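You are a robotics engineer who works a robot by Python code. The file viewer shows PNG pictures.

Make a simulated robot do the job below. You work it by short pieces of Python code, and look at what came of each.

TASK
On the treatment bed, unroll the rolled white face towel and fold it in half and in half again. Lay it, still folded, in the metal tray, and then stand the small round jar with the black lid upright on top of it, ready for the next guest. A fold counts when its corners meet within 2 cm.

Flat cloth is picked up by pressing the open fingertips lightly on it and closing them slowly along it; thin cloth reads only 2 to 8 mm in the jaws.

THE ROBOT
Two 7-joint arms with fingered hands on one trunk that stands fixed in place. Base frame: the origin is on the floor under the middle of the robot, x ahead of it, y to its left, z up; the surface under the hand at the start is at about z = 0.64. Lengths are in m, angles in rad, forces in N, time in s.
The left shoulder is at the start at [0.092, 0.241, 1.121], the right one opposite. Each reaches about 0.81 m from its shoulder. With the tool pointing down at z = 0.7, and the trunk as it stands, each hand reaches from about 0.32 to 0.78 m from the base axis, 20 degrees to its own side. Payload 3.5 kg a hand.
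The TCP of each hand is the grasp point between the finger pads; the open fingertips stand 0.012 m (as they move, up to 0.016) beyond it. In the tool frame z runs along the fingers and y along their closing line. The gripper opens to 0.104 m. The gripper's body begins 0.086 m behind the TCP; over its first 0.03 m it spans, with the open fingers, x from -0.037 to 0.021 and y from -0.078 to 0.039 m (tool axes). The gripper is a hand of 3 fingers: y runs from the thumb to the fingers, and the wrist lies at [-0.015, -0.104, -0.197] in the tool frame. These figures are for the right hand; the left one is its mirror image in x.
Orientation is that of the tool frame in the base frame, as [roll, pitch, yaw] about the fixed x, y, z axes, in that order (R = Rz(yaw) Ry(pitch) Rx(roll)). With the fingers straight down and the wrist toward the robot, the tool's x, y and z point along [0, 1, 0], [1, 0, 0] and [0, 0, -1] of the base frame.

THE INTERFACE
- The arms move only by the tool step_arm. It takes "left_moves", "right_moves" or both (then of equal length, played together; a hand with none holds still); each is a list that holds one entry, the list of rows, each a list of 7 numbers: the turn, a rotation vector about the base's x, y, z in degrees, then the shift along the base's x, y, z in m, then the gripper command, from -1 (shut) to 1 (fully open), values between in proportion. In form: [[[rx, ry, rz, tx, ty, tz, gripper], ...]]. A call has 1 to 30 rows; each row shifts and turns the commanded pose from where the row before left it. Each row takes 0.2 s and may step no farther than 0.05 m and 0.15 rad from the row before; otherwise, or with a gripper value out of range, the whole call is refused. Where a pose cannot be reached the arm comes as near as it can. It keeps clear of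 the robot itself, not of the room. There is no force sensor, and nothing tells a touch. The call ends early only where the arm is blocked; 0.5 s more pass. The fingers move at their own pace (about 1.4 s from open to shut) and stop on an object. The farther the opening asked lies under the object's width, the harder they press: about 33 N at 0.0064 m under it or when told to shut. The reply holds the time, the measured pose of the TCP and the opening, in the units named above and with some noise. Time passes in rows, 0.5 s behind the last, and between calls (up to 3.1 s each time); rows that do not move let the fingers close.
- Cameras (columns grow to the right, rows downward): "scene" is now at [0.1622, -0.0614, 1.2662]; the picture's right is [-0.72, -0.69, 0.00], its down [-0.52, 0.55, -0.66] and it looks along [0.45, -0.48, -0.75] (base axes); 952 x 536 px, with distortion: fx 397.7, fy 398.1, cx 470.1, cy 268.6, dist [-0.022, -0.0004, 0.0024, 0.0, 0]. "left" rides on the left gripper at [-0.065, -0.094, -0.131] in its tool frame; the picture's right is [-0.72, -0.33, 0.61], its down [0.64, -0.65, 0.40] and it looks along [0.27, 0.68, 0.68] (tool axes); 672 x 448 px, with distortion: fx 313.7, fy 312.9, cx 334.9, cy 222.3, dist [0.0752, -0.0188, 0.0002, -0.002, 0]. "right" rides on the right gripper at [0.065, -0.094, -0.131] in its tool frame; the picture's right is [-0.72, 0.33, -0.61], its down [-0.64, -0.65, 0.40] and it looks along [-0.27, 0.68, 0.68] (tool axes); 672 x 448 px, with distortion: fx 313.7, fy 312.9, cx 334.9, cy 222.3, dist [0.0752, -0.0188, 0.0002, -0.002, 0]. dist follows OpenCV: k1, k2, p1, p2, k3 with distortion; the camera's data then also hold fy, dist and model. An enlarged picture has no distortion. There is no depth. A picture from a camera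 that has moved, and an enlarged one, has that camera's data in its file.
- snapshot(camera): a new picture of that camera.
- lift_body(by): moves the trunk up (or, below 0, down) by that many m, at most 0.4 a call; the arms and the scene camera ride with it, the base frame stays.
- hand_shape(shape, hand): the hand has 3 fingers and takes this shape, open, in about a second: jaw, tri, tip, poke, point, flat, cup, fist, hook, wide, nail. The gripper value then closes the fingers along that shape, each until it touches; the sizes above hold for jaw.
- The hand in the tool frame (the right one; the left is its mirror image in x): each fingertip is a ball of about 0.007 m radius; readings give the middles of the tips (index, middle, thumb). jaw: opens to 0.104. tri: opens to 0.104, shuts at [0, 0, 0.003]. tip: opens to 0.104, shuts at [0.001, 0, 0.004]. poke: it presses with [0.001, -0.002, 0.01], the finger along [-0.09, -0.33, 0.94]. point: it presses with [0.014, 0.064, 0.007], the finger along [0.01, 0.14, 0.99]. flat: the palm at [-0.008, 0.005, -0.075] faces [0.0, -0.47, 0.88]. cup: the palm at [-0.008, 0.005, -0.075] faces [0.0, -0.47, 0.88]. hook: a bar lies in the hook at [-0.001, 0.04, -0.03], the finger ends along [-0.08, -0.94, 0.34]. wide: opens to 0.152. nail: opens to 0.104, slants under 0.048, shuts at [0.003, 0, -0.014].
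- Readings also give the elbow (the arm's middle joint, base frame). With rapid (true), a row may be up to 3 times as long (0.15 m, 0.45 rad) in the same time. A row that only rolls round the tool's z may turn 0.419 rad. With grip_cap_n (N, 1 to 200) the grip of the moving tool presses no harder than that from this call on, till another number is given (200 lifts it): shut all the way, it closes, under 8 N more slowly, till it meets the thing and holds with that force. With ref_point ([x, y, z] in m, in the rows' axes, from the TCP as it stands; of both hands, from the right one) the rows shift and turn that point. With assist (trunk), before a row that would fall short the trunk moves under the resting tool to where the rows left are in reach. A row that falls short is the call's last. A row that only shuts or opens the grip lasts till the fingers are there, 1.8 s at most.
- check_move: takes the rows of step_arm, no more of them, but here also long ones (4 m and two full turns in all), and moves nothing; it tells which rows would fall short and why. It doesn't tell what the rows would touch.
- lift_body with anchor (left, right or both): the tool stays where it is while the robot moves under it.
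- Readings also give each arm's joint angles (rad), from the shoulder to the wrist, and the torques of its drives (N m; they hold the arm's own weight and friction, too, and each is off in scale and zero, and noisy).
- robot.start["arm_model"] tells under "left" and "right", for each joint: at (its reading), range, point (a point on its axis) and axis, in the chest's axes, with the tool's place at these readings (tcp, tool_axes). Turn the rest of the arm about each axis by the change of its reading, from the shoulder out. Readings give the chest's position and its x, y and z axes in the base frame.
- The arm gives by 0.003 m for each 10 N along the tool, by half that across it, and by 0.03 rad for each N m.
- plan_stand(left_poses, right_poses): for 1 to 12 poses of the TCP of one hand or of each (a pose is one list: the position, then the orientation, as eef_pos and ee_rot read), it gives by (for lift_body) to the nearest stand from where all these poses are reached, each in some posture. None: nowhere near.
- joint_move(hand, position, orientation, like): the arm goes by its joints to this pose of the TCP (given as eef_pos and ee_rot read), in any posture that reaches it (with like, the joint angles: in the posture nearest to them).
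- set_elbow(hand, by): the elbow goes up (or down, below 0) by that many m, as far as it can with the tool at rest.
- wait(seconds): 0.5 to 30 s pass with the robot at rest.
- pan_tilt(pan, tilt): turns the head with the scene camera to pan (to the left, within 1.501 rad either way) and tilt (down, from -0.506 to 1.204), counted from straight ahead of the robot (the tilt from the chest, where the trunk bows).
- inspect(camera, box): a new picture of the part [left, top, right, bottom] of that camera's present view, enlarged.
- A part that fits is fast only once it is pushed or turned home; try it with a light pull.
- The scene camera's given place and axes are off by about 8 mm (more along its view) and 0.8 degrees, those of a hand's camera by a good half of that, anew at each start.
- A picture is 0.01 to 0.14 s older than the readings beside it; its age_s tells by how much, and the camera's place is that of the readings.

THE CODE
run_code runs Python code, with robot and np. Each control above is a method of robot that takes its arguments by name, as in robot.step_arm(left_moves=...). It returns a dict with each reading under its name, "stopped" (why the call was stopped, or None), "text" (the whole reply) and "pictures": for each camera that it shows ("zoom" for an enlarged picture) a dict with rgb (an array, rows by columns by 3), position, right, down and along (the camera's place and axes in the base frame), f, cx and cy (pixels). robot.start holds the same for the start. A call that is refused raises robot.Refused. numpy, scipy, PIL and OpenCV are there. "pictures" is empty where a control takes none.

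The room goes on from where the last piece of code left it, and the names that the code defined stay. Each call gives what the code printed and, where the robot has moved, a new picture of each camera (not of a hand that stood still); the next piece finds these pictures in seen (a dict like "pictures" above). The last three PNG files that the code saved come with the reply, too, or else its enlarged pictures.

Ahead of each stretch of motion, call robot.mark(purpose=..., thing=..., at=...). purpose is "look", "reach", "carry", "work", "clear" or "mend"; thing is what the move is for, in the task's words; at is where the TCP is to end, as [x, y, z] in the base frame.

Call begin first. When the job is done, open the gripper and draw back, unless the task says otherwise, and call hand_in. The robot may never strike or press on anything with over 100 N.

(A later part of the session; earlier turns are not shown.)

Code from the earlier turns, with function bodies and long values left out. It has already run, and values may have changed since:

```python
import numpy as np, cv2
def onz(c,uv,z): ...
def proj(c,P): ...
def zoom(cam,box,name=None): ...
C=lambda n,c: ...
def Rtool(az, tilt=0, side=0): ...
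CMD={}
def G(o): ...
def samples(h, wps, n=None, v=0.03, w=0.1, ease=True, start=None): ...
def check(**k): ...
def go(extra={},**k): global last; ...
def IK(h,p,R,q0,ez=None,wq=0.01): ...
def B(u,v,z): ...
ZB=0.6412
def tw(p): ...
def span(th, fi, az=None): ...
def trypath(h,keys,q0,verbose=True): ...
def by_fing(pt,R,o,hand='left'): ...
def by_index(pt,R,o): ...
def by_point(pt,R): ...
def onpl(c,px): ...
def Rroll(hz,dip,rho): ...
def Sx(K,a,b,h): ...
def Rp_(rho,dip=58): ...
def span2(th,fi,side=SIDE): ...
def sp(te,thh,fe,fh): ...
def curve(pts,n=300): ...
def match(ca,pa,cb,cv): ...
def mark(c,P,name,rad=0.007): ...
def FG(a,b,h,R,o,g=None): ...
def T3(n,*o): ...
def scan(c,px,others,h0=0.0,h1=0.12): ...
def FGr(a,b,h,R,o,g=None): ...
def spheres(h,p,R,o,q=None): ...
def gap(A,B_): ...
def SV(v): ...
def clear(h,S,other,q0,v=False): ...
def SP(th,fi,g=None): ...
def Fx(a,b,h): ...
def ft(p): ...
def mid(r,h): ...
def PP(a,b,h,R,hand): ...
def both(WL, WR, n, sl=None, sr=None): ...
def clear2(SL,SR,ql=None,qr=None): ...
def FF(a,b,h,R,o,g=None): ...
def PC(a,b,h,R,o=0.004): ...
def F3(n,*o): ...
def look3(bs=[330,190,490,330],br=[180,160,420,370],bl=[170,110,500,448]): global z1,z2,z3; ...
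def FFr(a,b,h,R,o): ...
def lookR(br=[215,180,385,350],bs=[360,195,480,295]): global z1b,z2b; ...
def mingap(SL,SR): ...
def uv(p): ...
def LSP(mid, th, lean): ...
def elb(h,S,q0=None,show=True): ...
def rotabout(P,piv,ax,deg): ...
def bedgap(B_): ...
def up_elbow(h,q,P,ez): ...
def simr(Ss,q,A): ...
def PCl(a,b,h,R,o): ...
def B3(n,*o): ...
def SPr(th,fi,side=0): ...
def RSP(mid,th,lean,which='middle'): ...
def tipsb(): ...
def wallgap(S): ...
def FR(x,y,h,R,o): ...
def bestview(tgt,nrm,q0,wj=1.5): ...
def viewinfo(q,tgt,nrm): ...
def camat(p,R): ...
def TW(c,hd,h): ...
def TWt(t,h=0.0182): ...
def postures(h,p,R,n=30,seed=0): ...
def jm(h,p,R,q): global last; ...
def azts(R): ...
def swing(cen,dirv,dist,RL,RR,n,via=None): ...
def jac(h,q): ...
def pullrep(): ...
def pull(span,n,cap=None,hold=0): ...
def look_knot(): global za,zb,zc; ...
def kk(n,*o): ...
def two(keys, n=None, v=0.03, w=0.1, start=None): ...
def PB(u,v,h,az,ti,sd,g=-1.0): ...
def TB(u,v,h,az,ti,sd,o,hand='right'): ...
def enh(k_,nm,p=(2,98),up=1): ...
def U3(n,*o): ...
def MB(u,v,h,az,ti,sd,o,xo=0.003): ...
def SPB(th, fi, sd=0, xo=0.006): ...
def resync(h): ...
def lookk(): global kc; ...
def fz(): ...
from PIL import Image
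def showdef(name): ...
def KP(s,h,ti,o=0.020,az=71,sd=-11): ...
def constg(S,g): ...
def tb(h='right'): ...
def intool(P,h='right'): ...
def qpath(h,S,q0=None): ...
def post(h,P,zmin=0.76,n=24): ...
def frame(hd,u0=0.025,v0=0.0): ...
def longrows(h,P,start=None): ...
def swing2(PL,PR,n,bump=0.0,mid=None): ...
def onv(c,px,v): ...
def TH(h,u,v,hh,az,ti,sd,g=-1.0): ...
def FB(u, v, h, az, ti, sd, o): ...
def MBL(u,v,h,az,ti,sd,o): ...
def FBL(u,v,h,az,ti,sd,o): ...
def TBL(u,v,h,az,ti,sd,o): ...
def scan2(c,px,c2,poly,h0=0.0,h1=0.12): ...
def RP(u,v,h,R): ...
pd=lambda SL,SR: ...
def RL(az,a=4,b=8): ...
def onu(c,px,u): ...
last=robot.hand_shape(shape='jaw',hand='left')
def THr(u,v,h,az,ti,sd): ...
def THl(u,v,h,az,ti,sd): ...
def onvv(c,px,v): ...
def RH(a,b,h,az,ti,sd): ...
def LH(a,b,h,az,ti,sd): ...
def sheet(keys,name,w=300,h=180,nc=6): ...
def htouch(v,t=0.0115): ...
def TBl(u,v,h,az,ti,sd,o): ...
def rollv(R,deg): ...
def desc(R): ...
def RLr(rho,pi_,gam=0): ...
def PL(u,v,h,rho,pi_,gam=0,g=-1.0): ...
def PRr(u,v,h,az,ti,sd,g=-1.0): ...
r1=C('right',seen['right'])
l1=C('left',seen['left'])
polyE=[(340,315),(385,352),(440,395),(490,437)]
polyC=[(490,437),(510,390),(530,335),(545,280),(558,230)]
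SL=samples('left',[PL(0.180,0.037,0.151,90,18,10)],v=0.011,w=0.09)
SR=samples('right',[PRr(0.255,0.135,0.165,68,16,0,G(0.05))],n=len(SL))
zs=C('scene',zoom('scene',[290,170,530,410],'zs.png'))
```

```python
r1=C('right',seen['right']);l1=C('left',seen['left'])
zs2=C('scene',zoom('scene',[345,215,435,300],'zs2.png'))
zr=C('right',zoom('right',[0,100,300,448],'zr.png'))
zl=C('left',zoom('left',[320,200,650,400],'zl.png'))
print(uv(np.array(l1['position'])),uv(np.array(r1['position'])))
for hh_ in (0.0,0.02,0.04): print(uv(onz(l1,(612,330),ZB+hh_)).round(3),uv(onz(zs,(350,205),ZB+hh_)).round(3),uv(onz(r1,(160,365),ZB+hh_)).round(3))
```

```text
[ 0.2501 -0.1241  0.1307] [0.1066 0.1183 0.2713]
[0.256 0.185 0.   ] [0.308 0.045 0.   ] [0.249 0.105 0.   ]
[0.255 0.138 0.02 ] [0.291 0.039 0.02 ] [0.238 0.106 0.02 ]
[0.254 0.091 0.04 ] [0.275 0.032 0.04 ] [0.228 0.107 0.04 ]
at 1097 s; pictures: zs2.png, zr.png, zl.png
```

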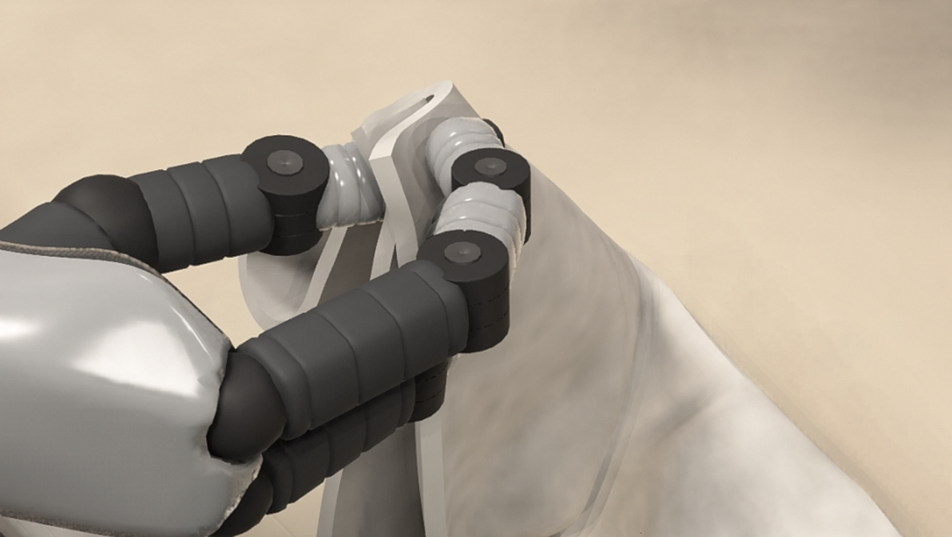

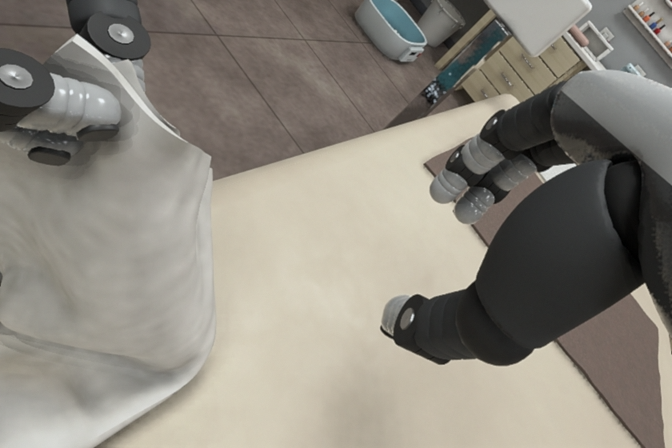

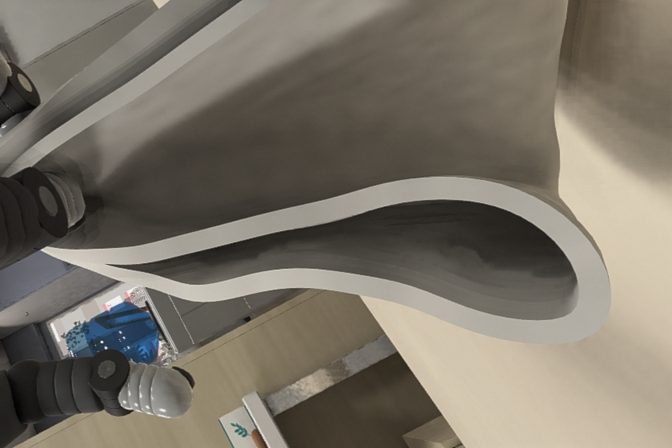

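```python
SL=samples('left',[PL(0.222,0.058,0.141,78,22,0),PL(0.250,0.050,0.122,64,27,0)],v=0.013,w=0.09)
SR=samples('right',[PRr(0.275,0.135,0.16,62,15,0,G(0.09))],n=len(SL))
r=check(left=SL,right=SR);print(len(SL))
print(qpath('right',SR)[1:],qpath('left',SL)[1:]);g_=mingap(SL,SR)
if 'every row' in r['text'] and g_>0.02:
    robot.mark(purpose='mend',thing='white face towel (flopped far corner)',at=list(map(float,SL[-1][0])))
    r=go(left=SL,right=SR,extra=dict(grip_cap_n=8))
    tb('right');tb('left')
    zs=C('scene',zoom('scene',[290,170,530,410],'zs.png'))
```

```text
every row is in reach
left fingertips at the last pose, as now bent (base frame): [[0.606, 0.138, 0.764], [0.617, 0.141, 0.778], [0.616, 0.154, 0.762]]
right fingertips at the last pose, as now bent (base frame): [[0.701, 0.136, 0.809], [0.716, 0.129, 0.809], [0.677, 0.08, 0.793]]
9
(np.float64(2.9608950747054614e-07), np.float64(0.994502600274861)) (np.float64(8.750549307350192e-07), np.float64(0.8012103372137255))
gap 0.072 jar 0.239
left pos [0.6134 0.1481 0.7661] err mm [ 1.3 -2.5  1.1] rot err [ 0.   0.1 -0.1] open 0.0085 
   q [0.789, 0.6, -0.372, 1.457, 2.049, -1.138, -2.276] tau [10.36, 4.7, 4.84, 4.06, 1.13, 0.33, -0.24] elbow [0.2706, 0.4029, 0.806]
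right pos [0.6914 0.1062 0.8052] err mm [-1.3  0.1  0.1] rot err [-0.1 -0.1 -0.3] open 0.0893 
   q [1.831, 0.058, -1.669, 0.932, 1.873, -0.578, -0.37] tau [17.25, -0.26, 5.41, 0.18, 0.17, 0.73, 0.1] elbow [0.4324, -0.2252, 0.9985]
t 1099.1 stopped None chest [0.1131, 0.0001, 1.026] []
[array([0.3209, 0.1151, 0.1732]), array([0.3257, 0.1304, 0.1739]), array([0.2253, 0.149 , 0.1472])]
[array([0.2368, 0.0525, 0.1226]), array([0.2459, 0.0582, 0.1359]), array([0.2549, 0.0479, 0.1197])]
at 1099 s; pictures: scene, right, left, zs.png
```

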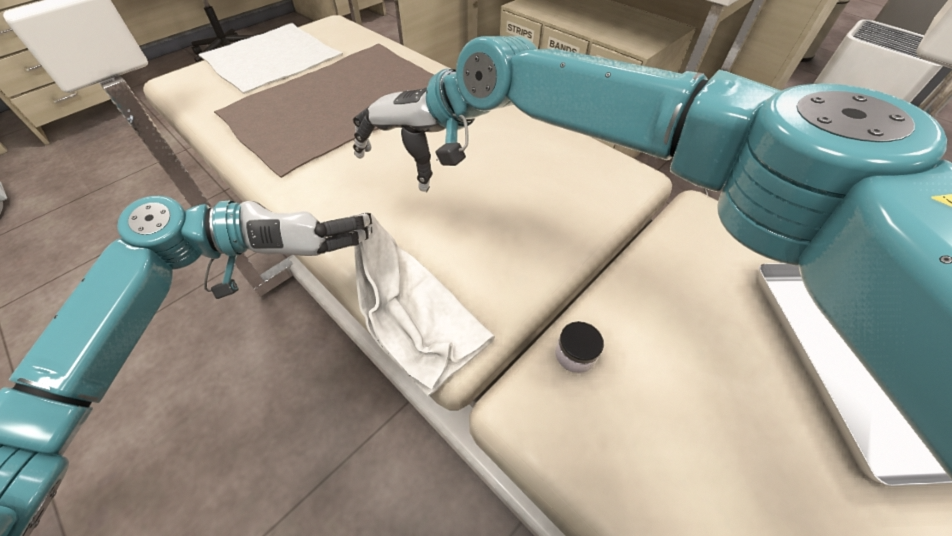

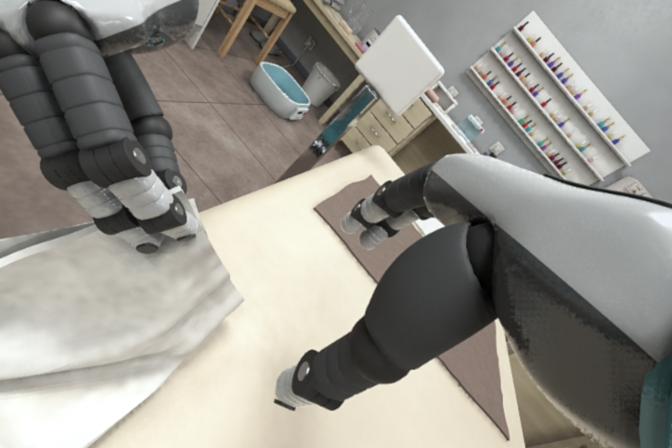

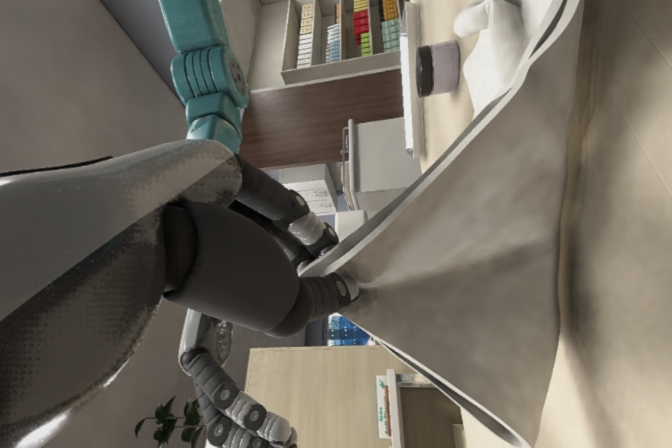

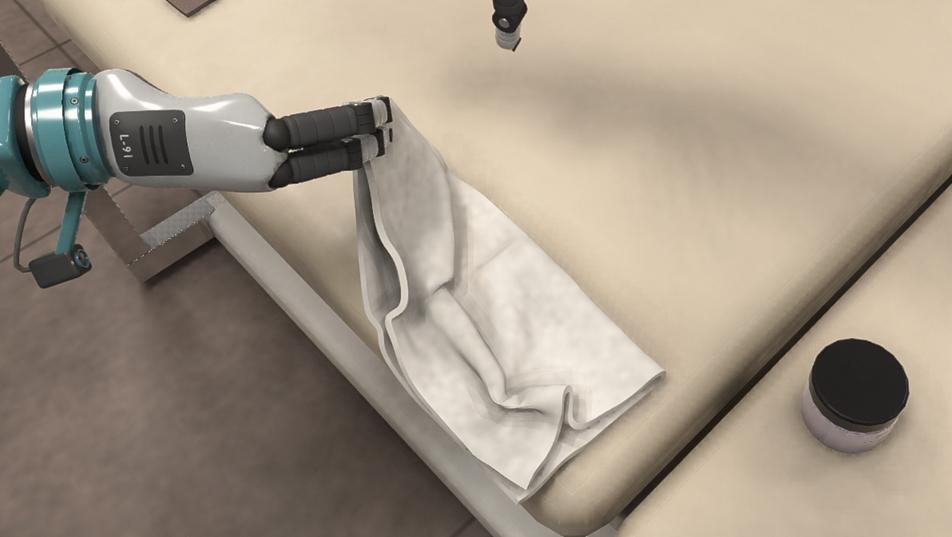

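```python
r1=C('right',seen['right']);l1=C('left',seen['left'])
Pm=U3('M13',(r1,(243,300)),(l1,(534,453)))
polyE=[(345,318),(385,345),(440,385),(500,428),(534,453)]
for px in [(200,225),(215,255),(228,275),(236,290)]: print('edge',px,scan2(r1,px,l1,polyE,0,0.14))
polyC=[(534,453),(548,400),(556,350),(560,290),(560,230)]
for px in [(225,320),(205,340),(180,365),(150,395)]: print('crease',px,scan2(r1,px,l1,polyC,0,0.1))
zr=C('right',zoom('right',[120,180,320,400],'zr.png'))
```

```text
M13 [0.3305 0.1112 0.033 ] [0.0025, 0.0025]
edge (200, 225) (array([0.2715, 0.0571, 0.121 ]), np.float64(0.1))
edge (215, 255) (array([0.2846, 0.0738, 0.099 ]), np.float64(0.1))
edge (228, 275) (array([0.2879, 0.0894, 0.092 ]), np.float64(0.1))
edge (236, 290) (array([0.2958, 0.1009, 0.079 ]), np.float64(0.1))
crease (225, 320) (array([0.315 , 0.1145, 0.022 ]), np.float64(0.5))
crease (205, 340) (array([0.2965, 0.1161, 0.012 ]), np.float64(0.5))
crease (180, 365) (array([0.2753, 0.1178, 0.0015]), np.float64(0.2))
crease (150, 395) (array([0.2489, 0.1191, 0.    ]), np.float64(15.7))
at 1099 s; pictures: zr.png
```

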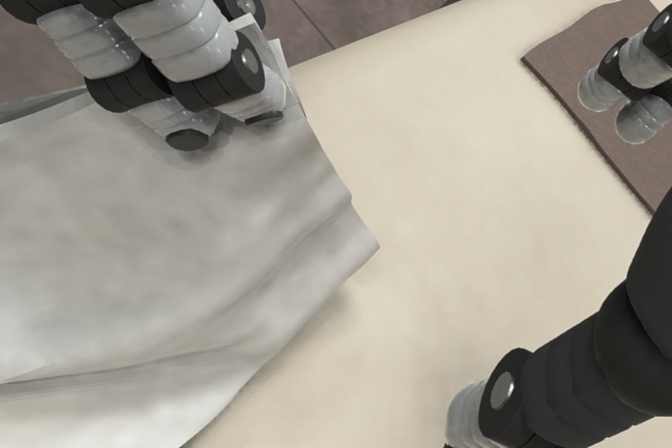

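```python
def FRr(u,v,h,az,ti,sd,o):
    # pose by the middle of the two fingertips
    R=Rtool(az,ti,sd);return (B(u,v,ZB+h)-R@np.array([-0.0025,o/2+0.007,0.004]),R,G(o))
SL=samples('left',[PL(0.241,0.031,0.126,68,26,8)],n=6)
SR=samples('right',[FRr(0.333,0.095,0.125,60,18,0,0.09)],n=6)
r=check(left=SL,right=SR);print(len(SL))
print(qpath('right',SR)[1:],qpath('left',SL)[1:]);g_=mingap(SL,SR)
S2R=samples('right',[FRr(0.328,0.082,0.064,60,18,0,0.09)],n=6,start=SR[-1]);mingap([SL[-1]]*6,S2R);print(qpath('right',SR+S2R)[0][-1].round(2),qpath('right',SR+S2R)[1:])
if 'every row' in r['text'] and g_>0.02:
    robot.mark(purpose='reach',thing='white face towel (far corner, second fold)',at=list(map(float,SR[-1][0])))
    r=go(left=SL,right=SR,extra=dict(grip_cap_n=8))
    tb('right');tb('left')
    zs=C('scene',zoom('scene',[310,150,470,310],'zs.png'))
```

```text
every row is in reach
left fingertips at the last pose, as now bent (base frame): [[0.588, 0.144, 0.768], [0.597, 0.147, 0.781], [0.595, 0.161, 0.766]]
right fingertips at the last pose, as now bent (base frame): [[0.696, 0.181, 0.766], [0.711, 0.172, 0.766], [0.652, 0.09, 0.734]]
6
(np.float64(7.326437059509788e-07), np.float64(0.9743638841949523)) (np.float64(5.098997231101801e-07), np.float64(0.7990690226074981))
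gap 0.070 jar 0.203
gap 0.034 jar 0.155
[ 1.63 -0.02 -1.79  0.89  1.75 -0.3  -0.3 ] (np.float64(7.326437059509788e-07), np.float64(0.9378445176020167))
left pos [0.5926 0.1576 0.7707] err mm [0.8 0.7 1.7] rot err [-0.  -0.1  0.2] open 0.0084 
   q [0.63, 0.675, -0.316, 1.7, 1.976, -0.953, -2.21] tau [8.63, 4.59, 5.5, 3.74, 0.86, 0.44, -0.31] elbow [0.2325, 0.4246, 0.8]
right pos [0.6759 0.1344 0.7528] err mm [-1.2  0.5 -1.1] rot err [-0.2 -0.1  0.1] open 0.0893 
   q [1.763, 0.016, -1.785, 0.965, 1.784, -0.37, -0.232] tau [15.95, -1.1, 5.38, 0.17, 0.05, 0.82, 0.1] elbow [0.4307, -0.2176, 0.9772]
t 1100.9 stopped None chest [0.1128, 0.0001, 1.0261] []
[array([0.3304, 0.0858, 0.1234]), array([0.3347, 0.1012, 0.1241]), array([0.2354, 0.1168, 0.0923])]
[array([0.2293, 0.032 , 0.1273]), array([0.2386, 0.0368, 0.1404]), array([0.2474, 0.0258, 0.1247])]
at 1101 s; pictures: scene, right, left, zs.png
```

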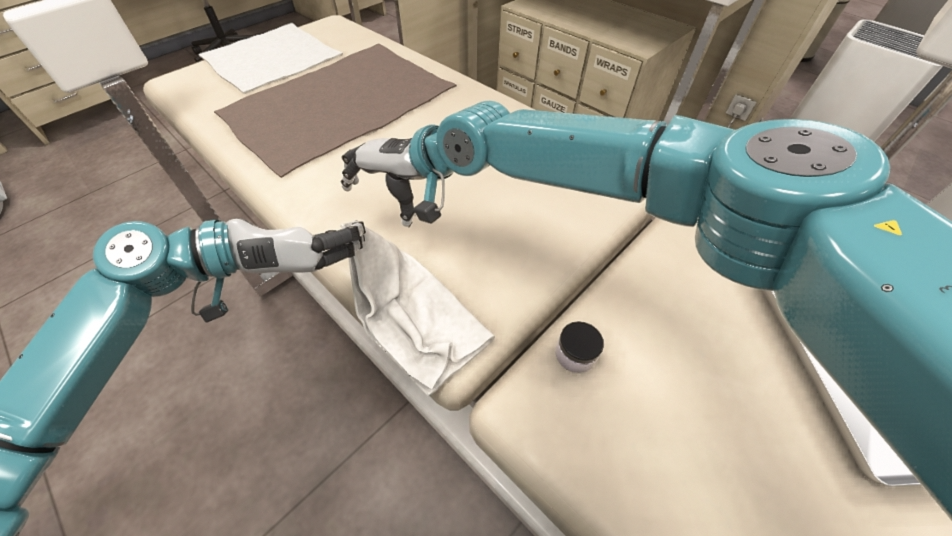

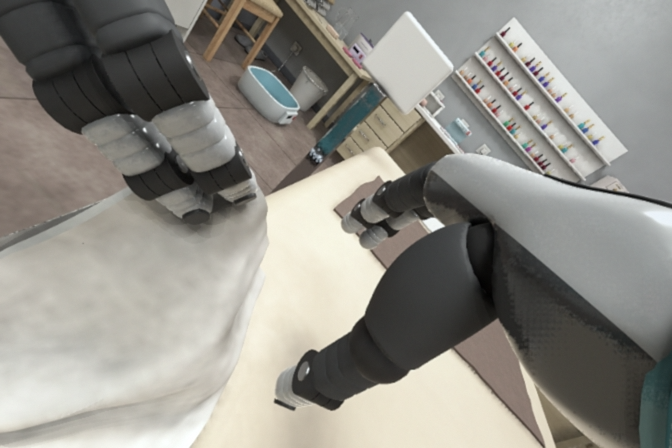

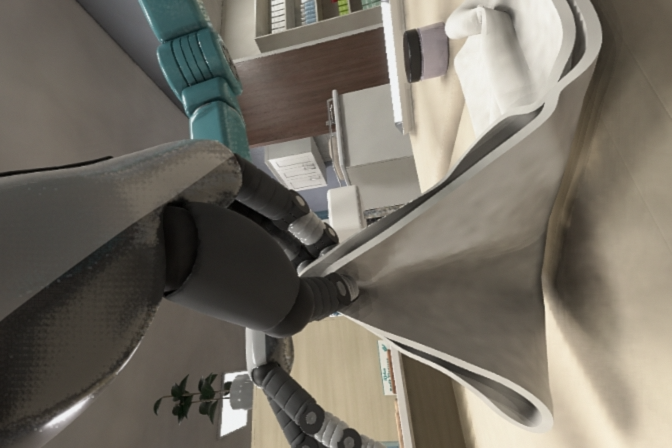

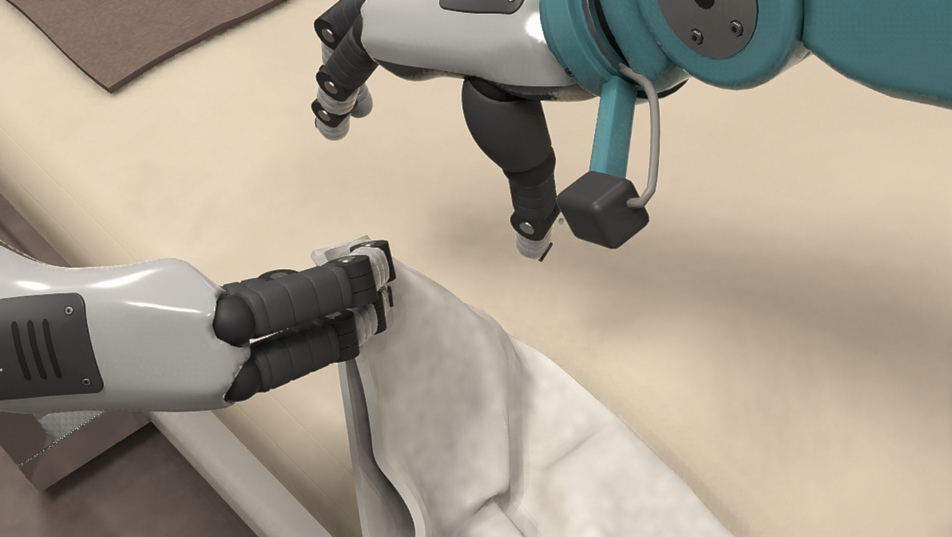

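```python
r1=C('right',seen['right']);l1=C('left',seen['left'])
zl=C('left',zoom('left',[330,280,590,448],'zl.png'))
zr=C('right',zoom('right',[150,170,330,448],'zr.png'))
pin_=B(0.241,0.031,ZB+0.128)
for hh_ in (0.025,0.03,0.035,0.04,0.045,0.05): 
    P_=onz(l1,(550,425),ZB+hh_);print(hh_,uv(P_).round(4),round(np.linalg.norm(P_-pin_),4),np.ravel(proj(r1,P_)).round(),np.ravel(proj(zs,P_)).round())
print(uv(onz(l1,(543,278),ZB+0.002)).round(4),uv(onz(zs,(515,338),ZB+0.012)).round(4))
```

```text
0.025 [0.3232 0.1029 0.025 ] 0.1501 [273. 315.] [416. 264.]
0.03 [0.3207 0.0866 0.03  ] 0.138 [261. 298.] [392. 277.]
0.035 [0.3181 0.0704 0.035 ] 0.1271 [249. 281.] [366. 290.]
0.04 [0.3156 0.0541 0.04  ] 0.1176 [236. 264.] [340. 304.]
0.045 [0.313  0.0379 0.045 ] 0.1101 [223. 245.] [313. 318.]
0.05 [0.3105 0.0217 0.05  ] 0.1049 [209. 226.] [284. 333.]
[0.2405 0.0997 0.002 ] [0.2579 0.1116 0.012 ]
at 1101 s; pictures: zl.png, zr.png
```

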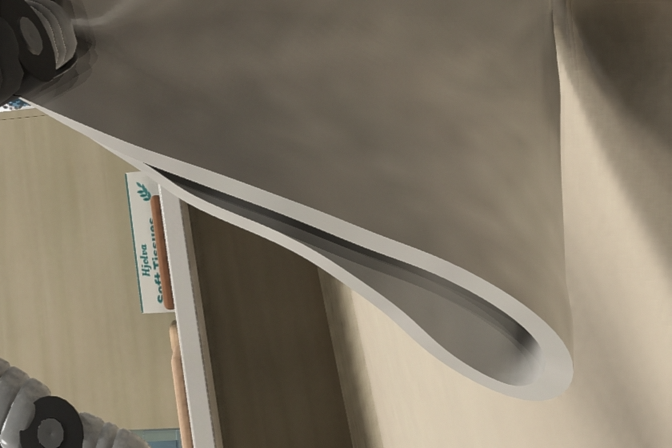

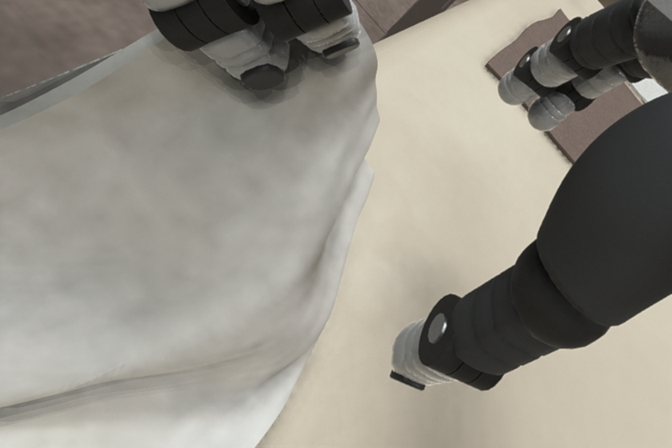

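```python
SL=samples('left',[PL(0.262,0.048,0.110,58,29,8),PL(0.286,0.040,0.083,46,32,10)],v=0.012,w=0.09)
r=check(left=SL);print(len(SL))
g_=mingap(SL,[CMD['right']]*len(SL))
if 'every row' in r['text'] and g_>0.02:
    robot.mark(purpose='mend',thing='white face towel (flopped far corner)',at=list(map(float,SL[-1][0])))
    r=go(left=SL,extra=dict(grip_cap_n=8))
    tb('left')
    zs=C('scene',zoom('scene',[290,170,530,410],'zs.png'))
    r1=C('right',robot.snapshot(camera='right')['pictures']['right']);Image.fromarray(r1['rgb']).save('r.png')
```

```text
every row is in reach
left fingertips at the last pose, as now bent (base frame): [[0.627, 0.169, 0.729], [0.639, 0.177, 0.738], [0.63, 0.186, 0.722]]
8
gap 0.051 jar 0.203
left pos [0.63   0.1825 0.7285] err mm [ 0.4 -0.3  2.2] rot err [-0.   0.1  0.2] open 0.0085 
   q [0.621, 0.576, -0.279, 1.484, 2.04, -0.866, -2.072] tau [8.62, 5.33, 5.16, 4.47, 0.86, 0.28, -0.2] elbow [0.2324, 0.3965, 0.7845]
t 1103.1 stopped None chest [0.1129, 0.0001, 1.0261] []
[array([0.2754, 0.0433, 0.0868]), array([0.2884, 0.047 , 0.0977]), array([0.2898, 0.034 , 0.082 ])]
at 1103 s; pictures: scene, left, zs.png, r.png
```

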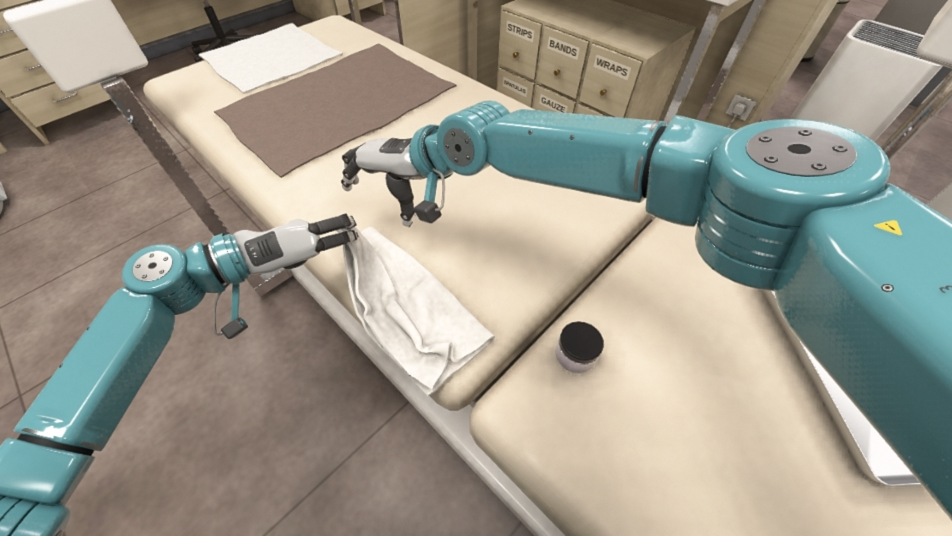

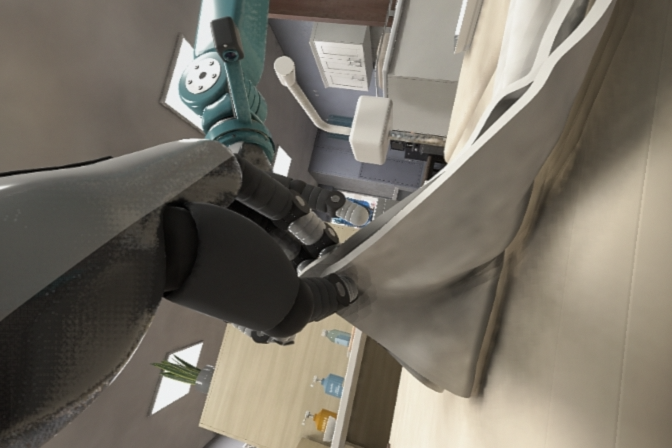

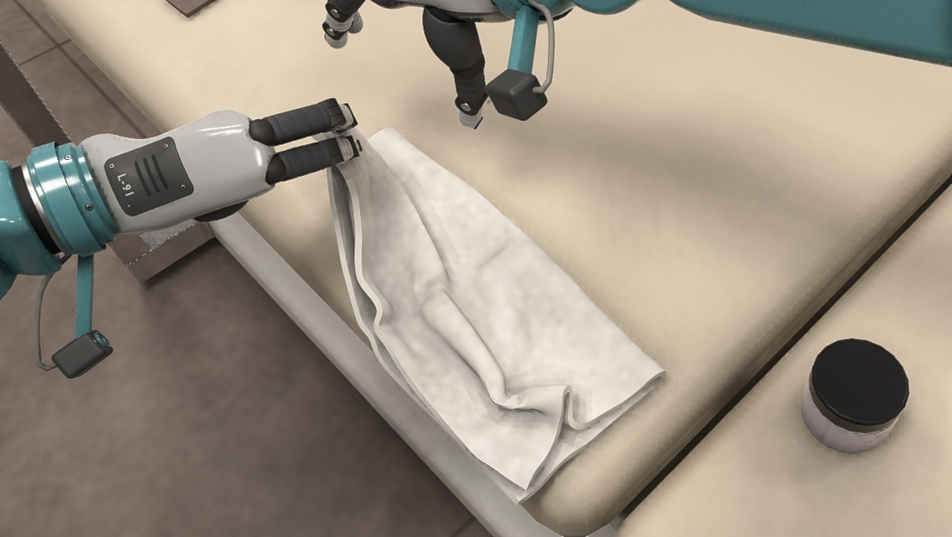

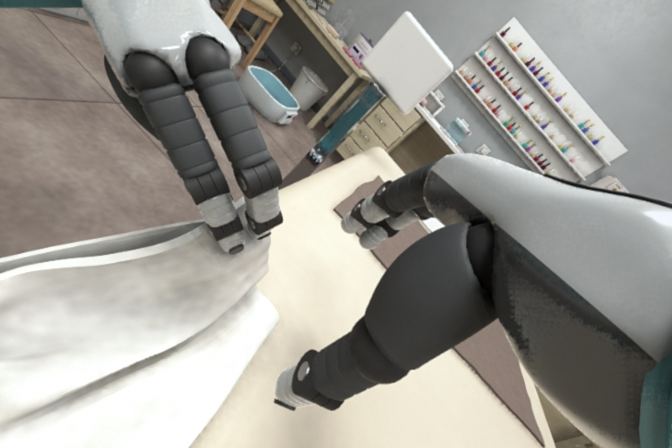

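```python
l1=C('left',seen['left'])
U3('M13',(zs,(390,128)),(r1,(279,318)))
SL=samples('left',[PL(0.244,0.030,0.117,68,26,4)],v=0.011,w=0.09)
r=check(left=SL);print(len(SL))
g_=mingap(SL,[CMD['right']]*len(SL))
if 'every row' in r['text'] and g_>0.02:
    robot.mark(purpose='work',thing='white face towel (second fold)',at=list(map(float,SL[-1][0])))
    r=go(left=SL,extra=dict(grip_cap_n=8))
    tb('left')
    zs=C('scene',zoom('scene',[310,150,470,310],'zs.png'))
    r1=C('right',robot.snapshot(camera='right')['pictures']['right']);Image.fromarray(r1['rgb']).save('r.png')
```

```text
M13 [0.3418 0.1119 0.0088] [0.0001, 0.0001]
every row is in reach
left fingertips at the last pose, as now bent (base frame): [[0.588, 0.149, 0.759], [0.598, 0.149, 0.773], [0.598, 0.164, 0.758]]
7
gap 0.053 jar 0.204
left pos [0.5928 0.1578 0.7616] err mm [-0.5 -2.2  1.6] rot err [ 0.1  0.3 -0.1] open 0.0086 
   q [0.674, 0.646, -0.321, 1.592, 2.014, -1.07, -2.288] tau [9.22, 5.44, 5.17, 3.83, 0.95, 0.22, -0.26] elbow [0.2444, 0.4144, 0.802]
t 1104.9 stopped None chest [0.1115, 0.0002, 1.0272] []
[array([0.2294, 0.0308, 0.1173]), array([0.2383, 0.0367, 0.1313]), array([0.2474, 0.0252, 0.1156])]
at 1105 s; pictures: scene, left, zs.png, r.png
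```

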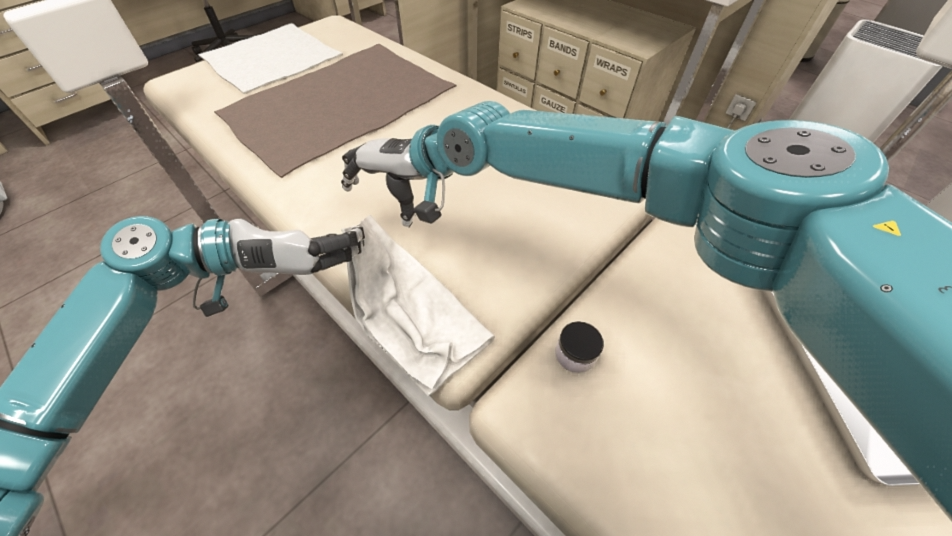

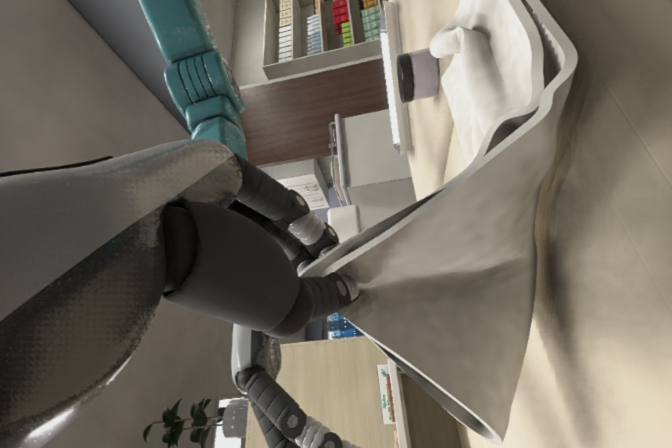

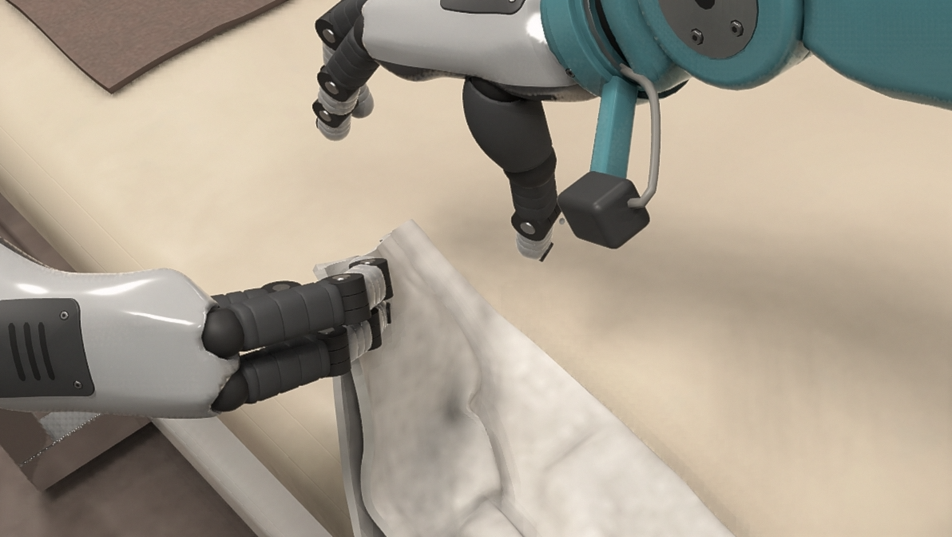

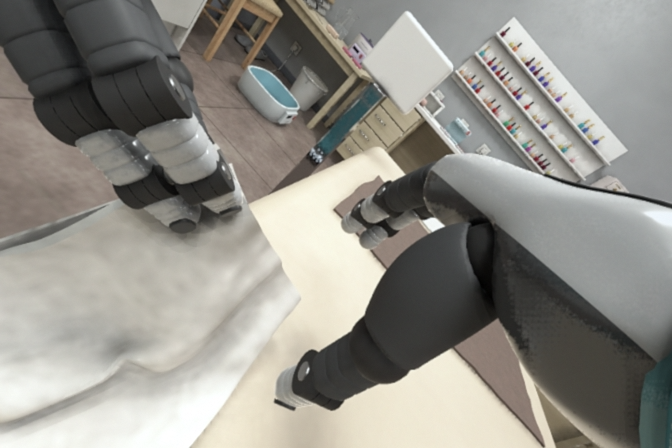

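```python
l1=C('left',seen['left'])
Pm=U3('M13',(zs,(411,220)),(r1,(300,297)),(l1,(502,443)))
polyE=[(340,315),(385,348),(440,390),(502,440)]
for px in [(250,215),(270,245),(285,272)]: print('edge',px,scan2(r1,px,l1,polyE,0,0.14))
polyC=[(502,443),(515,400),(528,340),(535,290),(537,240)]
for px in [(282,320),(262,347),(240,378),(220,410)]: print('crease',px,scan2(r1,px,l1,polyC,0,0.1))
def uvv(p): return np.array(uv(p))
def rh_pts(p_):
    A=spheres('right',p_[0],p_[1],max((p_[2]+1)*0.052,0.006));return np.array([list(uv(a[:3]))+[a[3]] for a in A])
for az_,ti_,o_ in [(62,15,0.08),(68,14,0.08),(72,14,0.08)]:
    p_=FRr(0.322,0.074,0.058,az_,ti_,0,o_);q_,e_,el_=IK('right',p_[0],p_[1],np.array(last['right_joint angles']));print(az_,round(e_,4),q_.round(2));mingap([CMD['left']],[p_]);print(rh_pts(p_)[[0,2,5,9,10,12,15,19,20,22,25,29]].round(3))
```

```text
M13 [0.3285 0.1077 0.0471] [0.0025, 0.0042, 0.0052]
edge (250, 215) (array([0.2628, 0.0459, 0.1175]), np.float64(0.3))
edge (270, 245) (array([0.2677, 0.063 , 0.1105]), np.float64(0.2))
edge (285, 272) (array([0.2752, 0.0792, 0.1   ]), np.float64(0.1))
crease (282, 320) (array([0.3157, 0.109 , 0.0355]), np.float64(0.7))
crease (262, 347) (array([0.297, 0.112, 0.023]), np.float64(0.6))
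crease (240, 378) (array([0.2774, 0.1154, 0.0115]), np.float64(0.5))
crease (220, 410) (array([0.2606, 0.1197, 0.0015]), np.float64(0.5))
62 0.0 [ 1.63 -0.06 -1.76  0.83  1.81 -0.39 -0.39]
gap 0.030 jar 0.161
[[0.32  0.066 0.058 0.007]
 [0.327 0.064 0.079 0.009]
 [0.331 0.059 0.104 0.009]
 [0.28  0.074 0.142 0.012]
 [0.324 0.082 0.058 0.007]
 [0.332 0.08  0.079 0.009]
 [0.338 0.084 0.104 0.009]
 [0.287 0.099 0.142 0.012]
 [0.234 0.097 0.035 0.007]
 [0.217 0.102 0.051 0.01 ]
 [0.2   0.107 0.075 0.013]
 [0.219 0.101 0.137 0.018]]
68 0.0 [ 1.57 -0.12 -1.58  0.65  1.94 -0.56 -0.77]
gap 0.036 jar 0.160
[[0.319 0.066 0.058 0.007]
 [0.326 0.063 0.079 0.009]
 [0.33  0.058 0.104 0.009]
 [0.282 0.078 0.143 0.012]
 [0.325 0.082 0.058 0.007]
 [0.333 0.079 0.079 0.009]
 [0.34  0.082 0.104 0.009]
 [0.291 0.101 0.143 0.012]
 [0.236 0.106 0.036 0.007]
 [0.22  0.112 0.052 0.01 ]
 [0.204 0.119 0.077 0.013]
 [0.224 0.111 0.139 0.018]]
72 0.0 [ 1.55 -0.2  -1.48  0.46  2.03 -0.69 -1.01]
gap 0.040 jar 0.163
[[0.318 0.066 0.058 0.007]
 [0.326 0.063 0.079 0.009]
 [0.329 0.058 0.104 0.009]
 [0.282 0.081 0.143 0.012]
 [0.326 0.082 0.058 0.007]
 [0.333 0.078 0.079 0.009]
 [0.34  0.081 0.104 0.009]
 [0.293 0.104 0.143 0.012]
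 [0.239 0.112 0.036 0.007]
 [0.223 0.119 0.052 0.01 ]
 [0.207 0.127 0.077 0.013]
 [0.227 0.118 0.139 0.018]]
at 1105 s; pictures: none, as the robot has not moved
```

```python
SR=samples('right',[FRr(0.329,0.072,0.095,64,15,0,0.085),FRr(0.325,0.070,0.056,66,12,0,0.08),FRr(0.310,0.080,0.050,66,12,0,0.072)],v=0.012,w=0.08)
r=check(right=SR);print(len(SR))
Q,er,ez=qpath('right',SR);print(er,Q[[0,len(Q)//2,-1]].round(2));g_=mingap([CMD['left']]*len(SR),SR)
if 'every row' in r['text'] and g_>0.015:
    robot.mark(purpose='reach',thing='white face towel (far corner, second fold)',at=list(map(float,SR[-1][0])))
    r=go(right=SR,extra=dict(grip_cap_n=8))
    tb('right')
    zs=C('scene',zoom('scene',[330,180,430,270],'zs.png'))
    l1=C('left',robot.snapshot(camera='left')['pictures']['left']);Image.fromarray(l1['rgb']).save('l.png')
```

```text
every row is in reach
right fingertips at the last pose, as now bent (base frame): [[0.673, 0.182, 0.693], [0.688, 0.175, 0.693], [0.637, 0.085, 0.672]]
9
2.5493473851879144e-06 [[ 1.75  0.   -1.77  0.94  1.8  -0.39 -0.27]
 [ 1.65 -0.09 -1.69  0.78  1.87 -0.49 -0.51]
 [ 1.6  -0.08 -1.67  0.74  1.89 -0.52 -0.61]]
gap 0.033 jar 0.160
right pos [0.6564 0.133  0.6855] err mm [-1.8  0.7 -0.7] rot err [ 0.2 -0.  -0.5] open 0.0697 
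   q [1.573, -0.07, -1.614, 0.757, 1.796, -0.534, -0.565] tau [15.55, -2.75, 4.84, 0.66, 0.31, 0.47, 0.04] elbow [0.4189, -0.1879, 0.9282]
t 1107.3 stopped None chest [0.1115, 0.0002, 1.0274] []
[array([0.3073, 0.0708, 0.0496]), array([0.312 , 0.0869, 0.0497]), array([0.2283, 0.105 , 0.0318])]
at 1107 s; pictures: scene, right, zs.png, l.png
```

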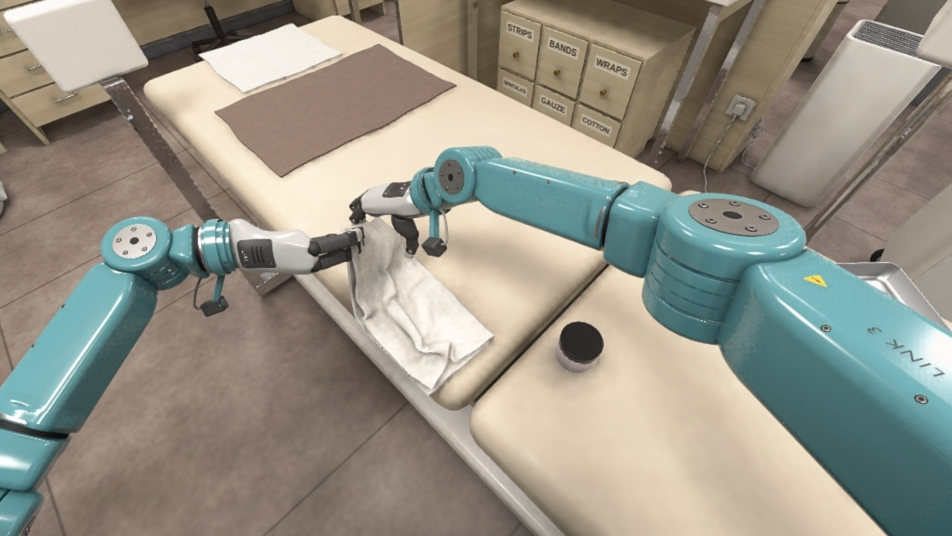

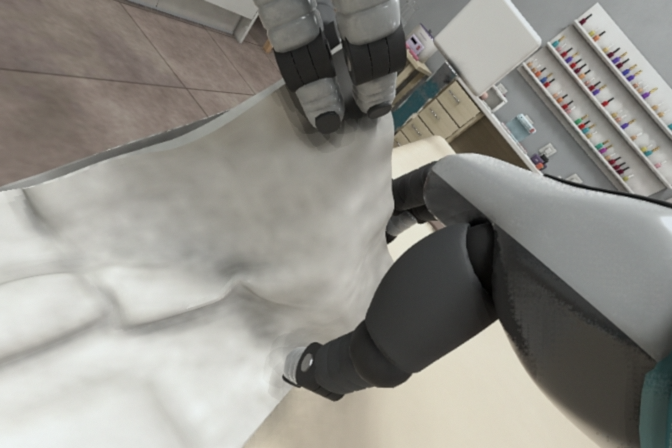

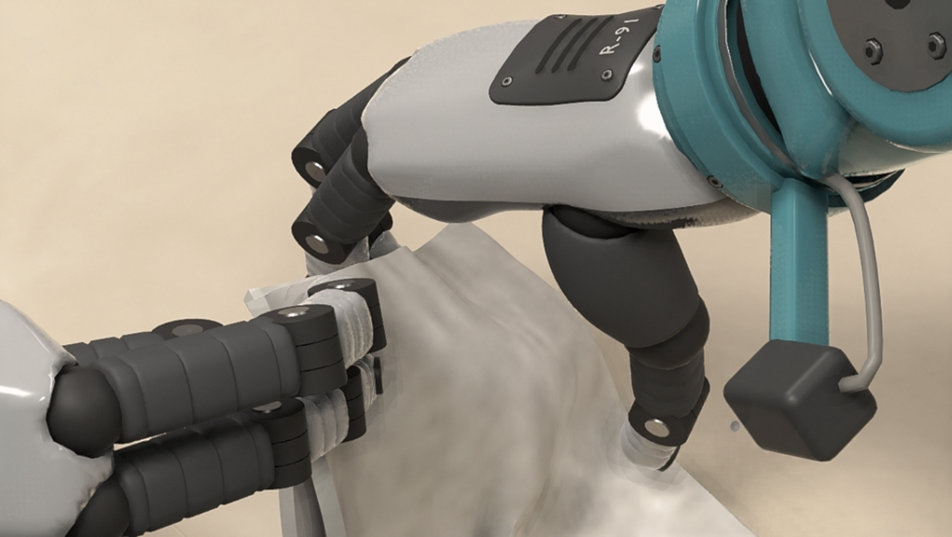

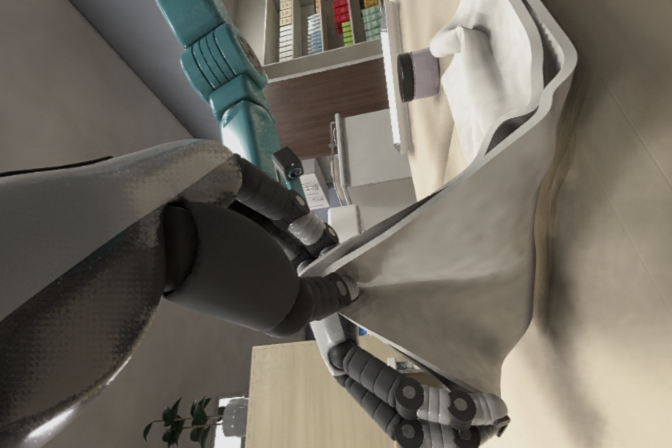

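```python
print(uv(onz(zs,(470,223),ZB+0.05)).round(4))
SR=samples('right',[FRr(0.295,0.090,0.052,66,12,0,0.060),FRr(0.285,0.106,0.060,65,12,0,0.046),FRr(0.274,0.117,0.066,64,12,0,0.030)],v=0.009,w=0.08)
r=check(right=SR);print(len(SR))
Q,er,ez=qpath('right',SR);print(er,Q[[0,len(Q)//2,-1]].round(2));g_=mingap([CMD['left']]*len(SR),SR)
if 'every row' in r['text'] and g_>0.015:
    robot.mark(purpose='reach',thing='white face towel (far corner, second fold)',at=list(map(float,SR[-1][0])))
    r=go(right=SR,extra=dict(grip_cap_n=8))
    tb('right')
    zs=C('scene',zoom('scene',[330,180,430,270],'zs.png'))
    l1=C('left',robot.snapshot(camera='left')['pictures']['left']);Image.fromarray(l1['rgb']).save('l.png')
```

```text
[0.3131 0.1161 0.05  ]
every row is in reach
right fingertips at the last pose, as now bent (base frame): [[0.68, 0.141, 0.711], [0.695, 0.133, 0.711], [0.647, 0.062, 0.694]]
6
1.1005538232146856e-06 [[ 1.58 -0.06 -1.61  0.76  1.8  -0.55 -0.58]
 [ 1.61  0.01 -1.62  0.85  1.79 -0.55 -0.53]
 [ 1.63  0.04 -1.63  0.89  1.78 -0.54 -0.47]]
gap 0.035 jar 0.157
right pos [0.6652 0.1006 0.7058] err mm [-2.3  0.8 -0.7] rot err [ 0.2 -0.  -0.2] open 0.0313 
   q [1.625, 0.052, -1.632, 0.911, 1.749, -0.532, -0.45] tau [15.75, -1.55, 5.45, 0.61, 0.24, 0.56, 0.03] elbow [0.4223, -0.2268, 0.9406]
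t 1109.0 stopped None chest [0.1115, 0.0002, 1.0274] []
[array([0.2714, 0.1062, 0.0653]), array([0.2757, 0.1232, 0.0656]), array([0.2308, 0.1263, 0.0567])]
at 1109 s; pictures: scene, right, zs.png, l.png
```

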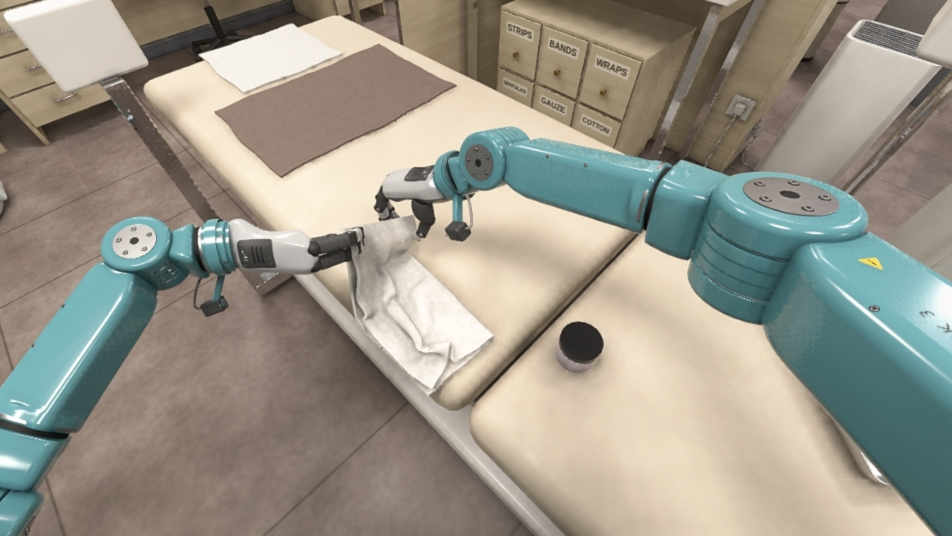

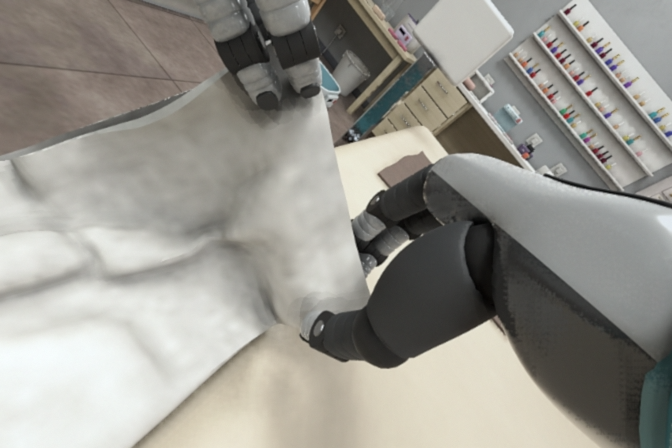

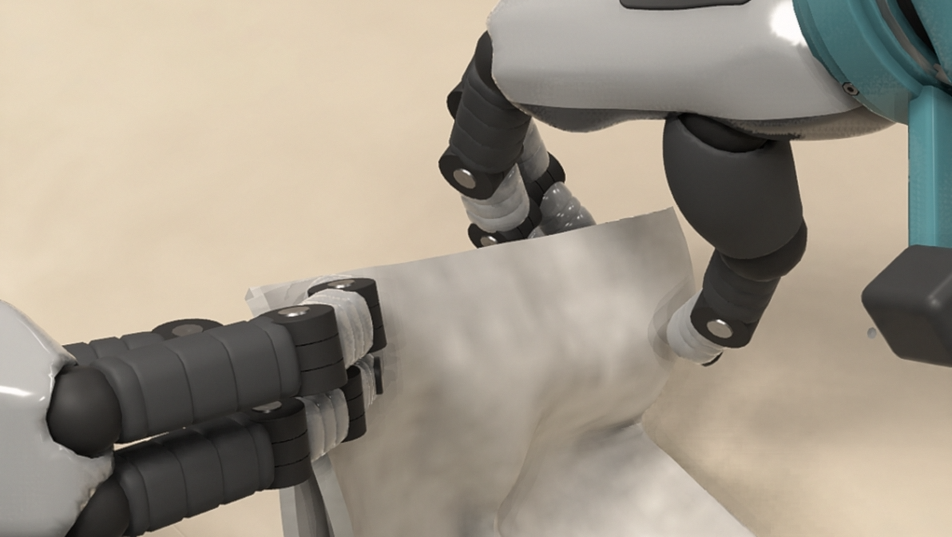

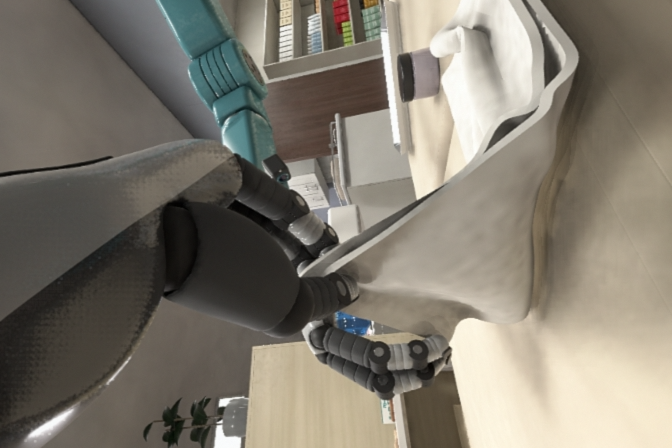

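```python
r1=C('right',seen['right'])
zr=C('right',zoom('right',[260,190,420,360],'zr.png'))
for px in [(675,208),(600,224),(500,246),(400,264)]:
    print(px,scan2(zs,px,r1,[(322,95),(335,160),(352,225),(368,292),(375,322)],0.03,0.14))
for u_ in (0.25,0.26,0.27): print([uv(onu(zs,px,u_)).round(4) for px in [(675,208),(692,270),(668,380),(640,420)]])
```

```text
(675, 208) (array([0.2647, 0.1523, 0.063 ]), np.float64(0.1))
(600, 224) (array([0.2595, 0.124 , 0.081 ]), np.float64(0.0))
(500, 246) (array([0.2546, 0.0907, 0.101 ]), np.float64(0.3))
(400, 264) (array([0.2544, 0.0631, 0.1155]), np.float64(0.1))
[array([0.25  , 0.1419, 0.0806]), array([0.25  , 0.1443, 0.055 ]), array([0.25  , 0.1303, 0.0207]), array([0.25  , 0.1185, 0.0131])]
[array([0.26  , 0.1489, 0.0686]), array([0.26  , 0.1514, 0.0424]), array([0.26  , 0.137 , 0.0072]), array([ 0.26  ,  0.125 , -0.0006])]
[array([0.27  , 0.156 , 0.0567]), array([0.27  , 0.1585, 0.0298]), array([ 0.27  ,  0.1437, -0.0064]), array([ 0.27  ,  0.1314, -0.0143])]
at 1109 s; pictures: zr.png
```

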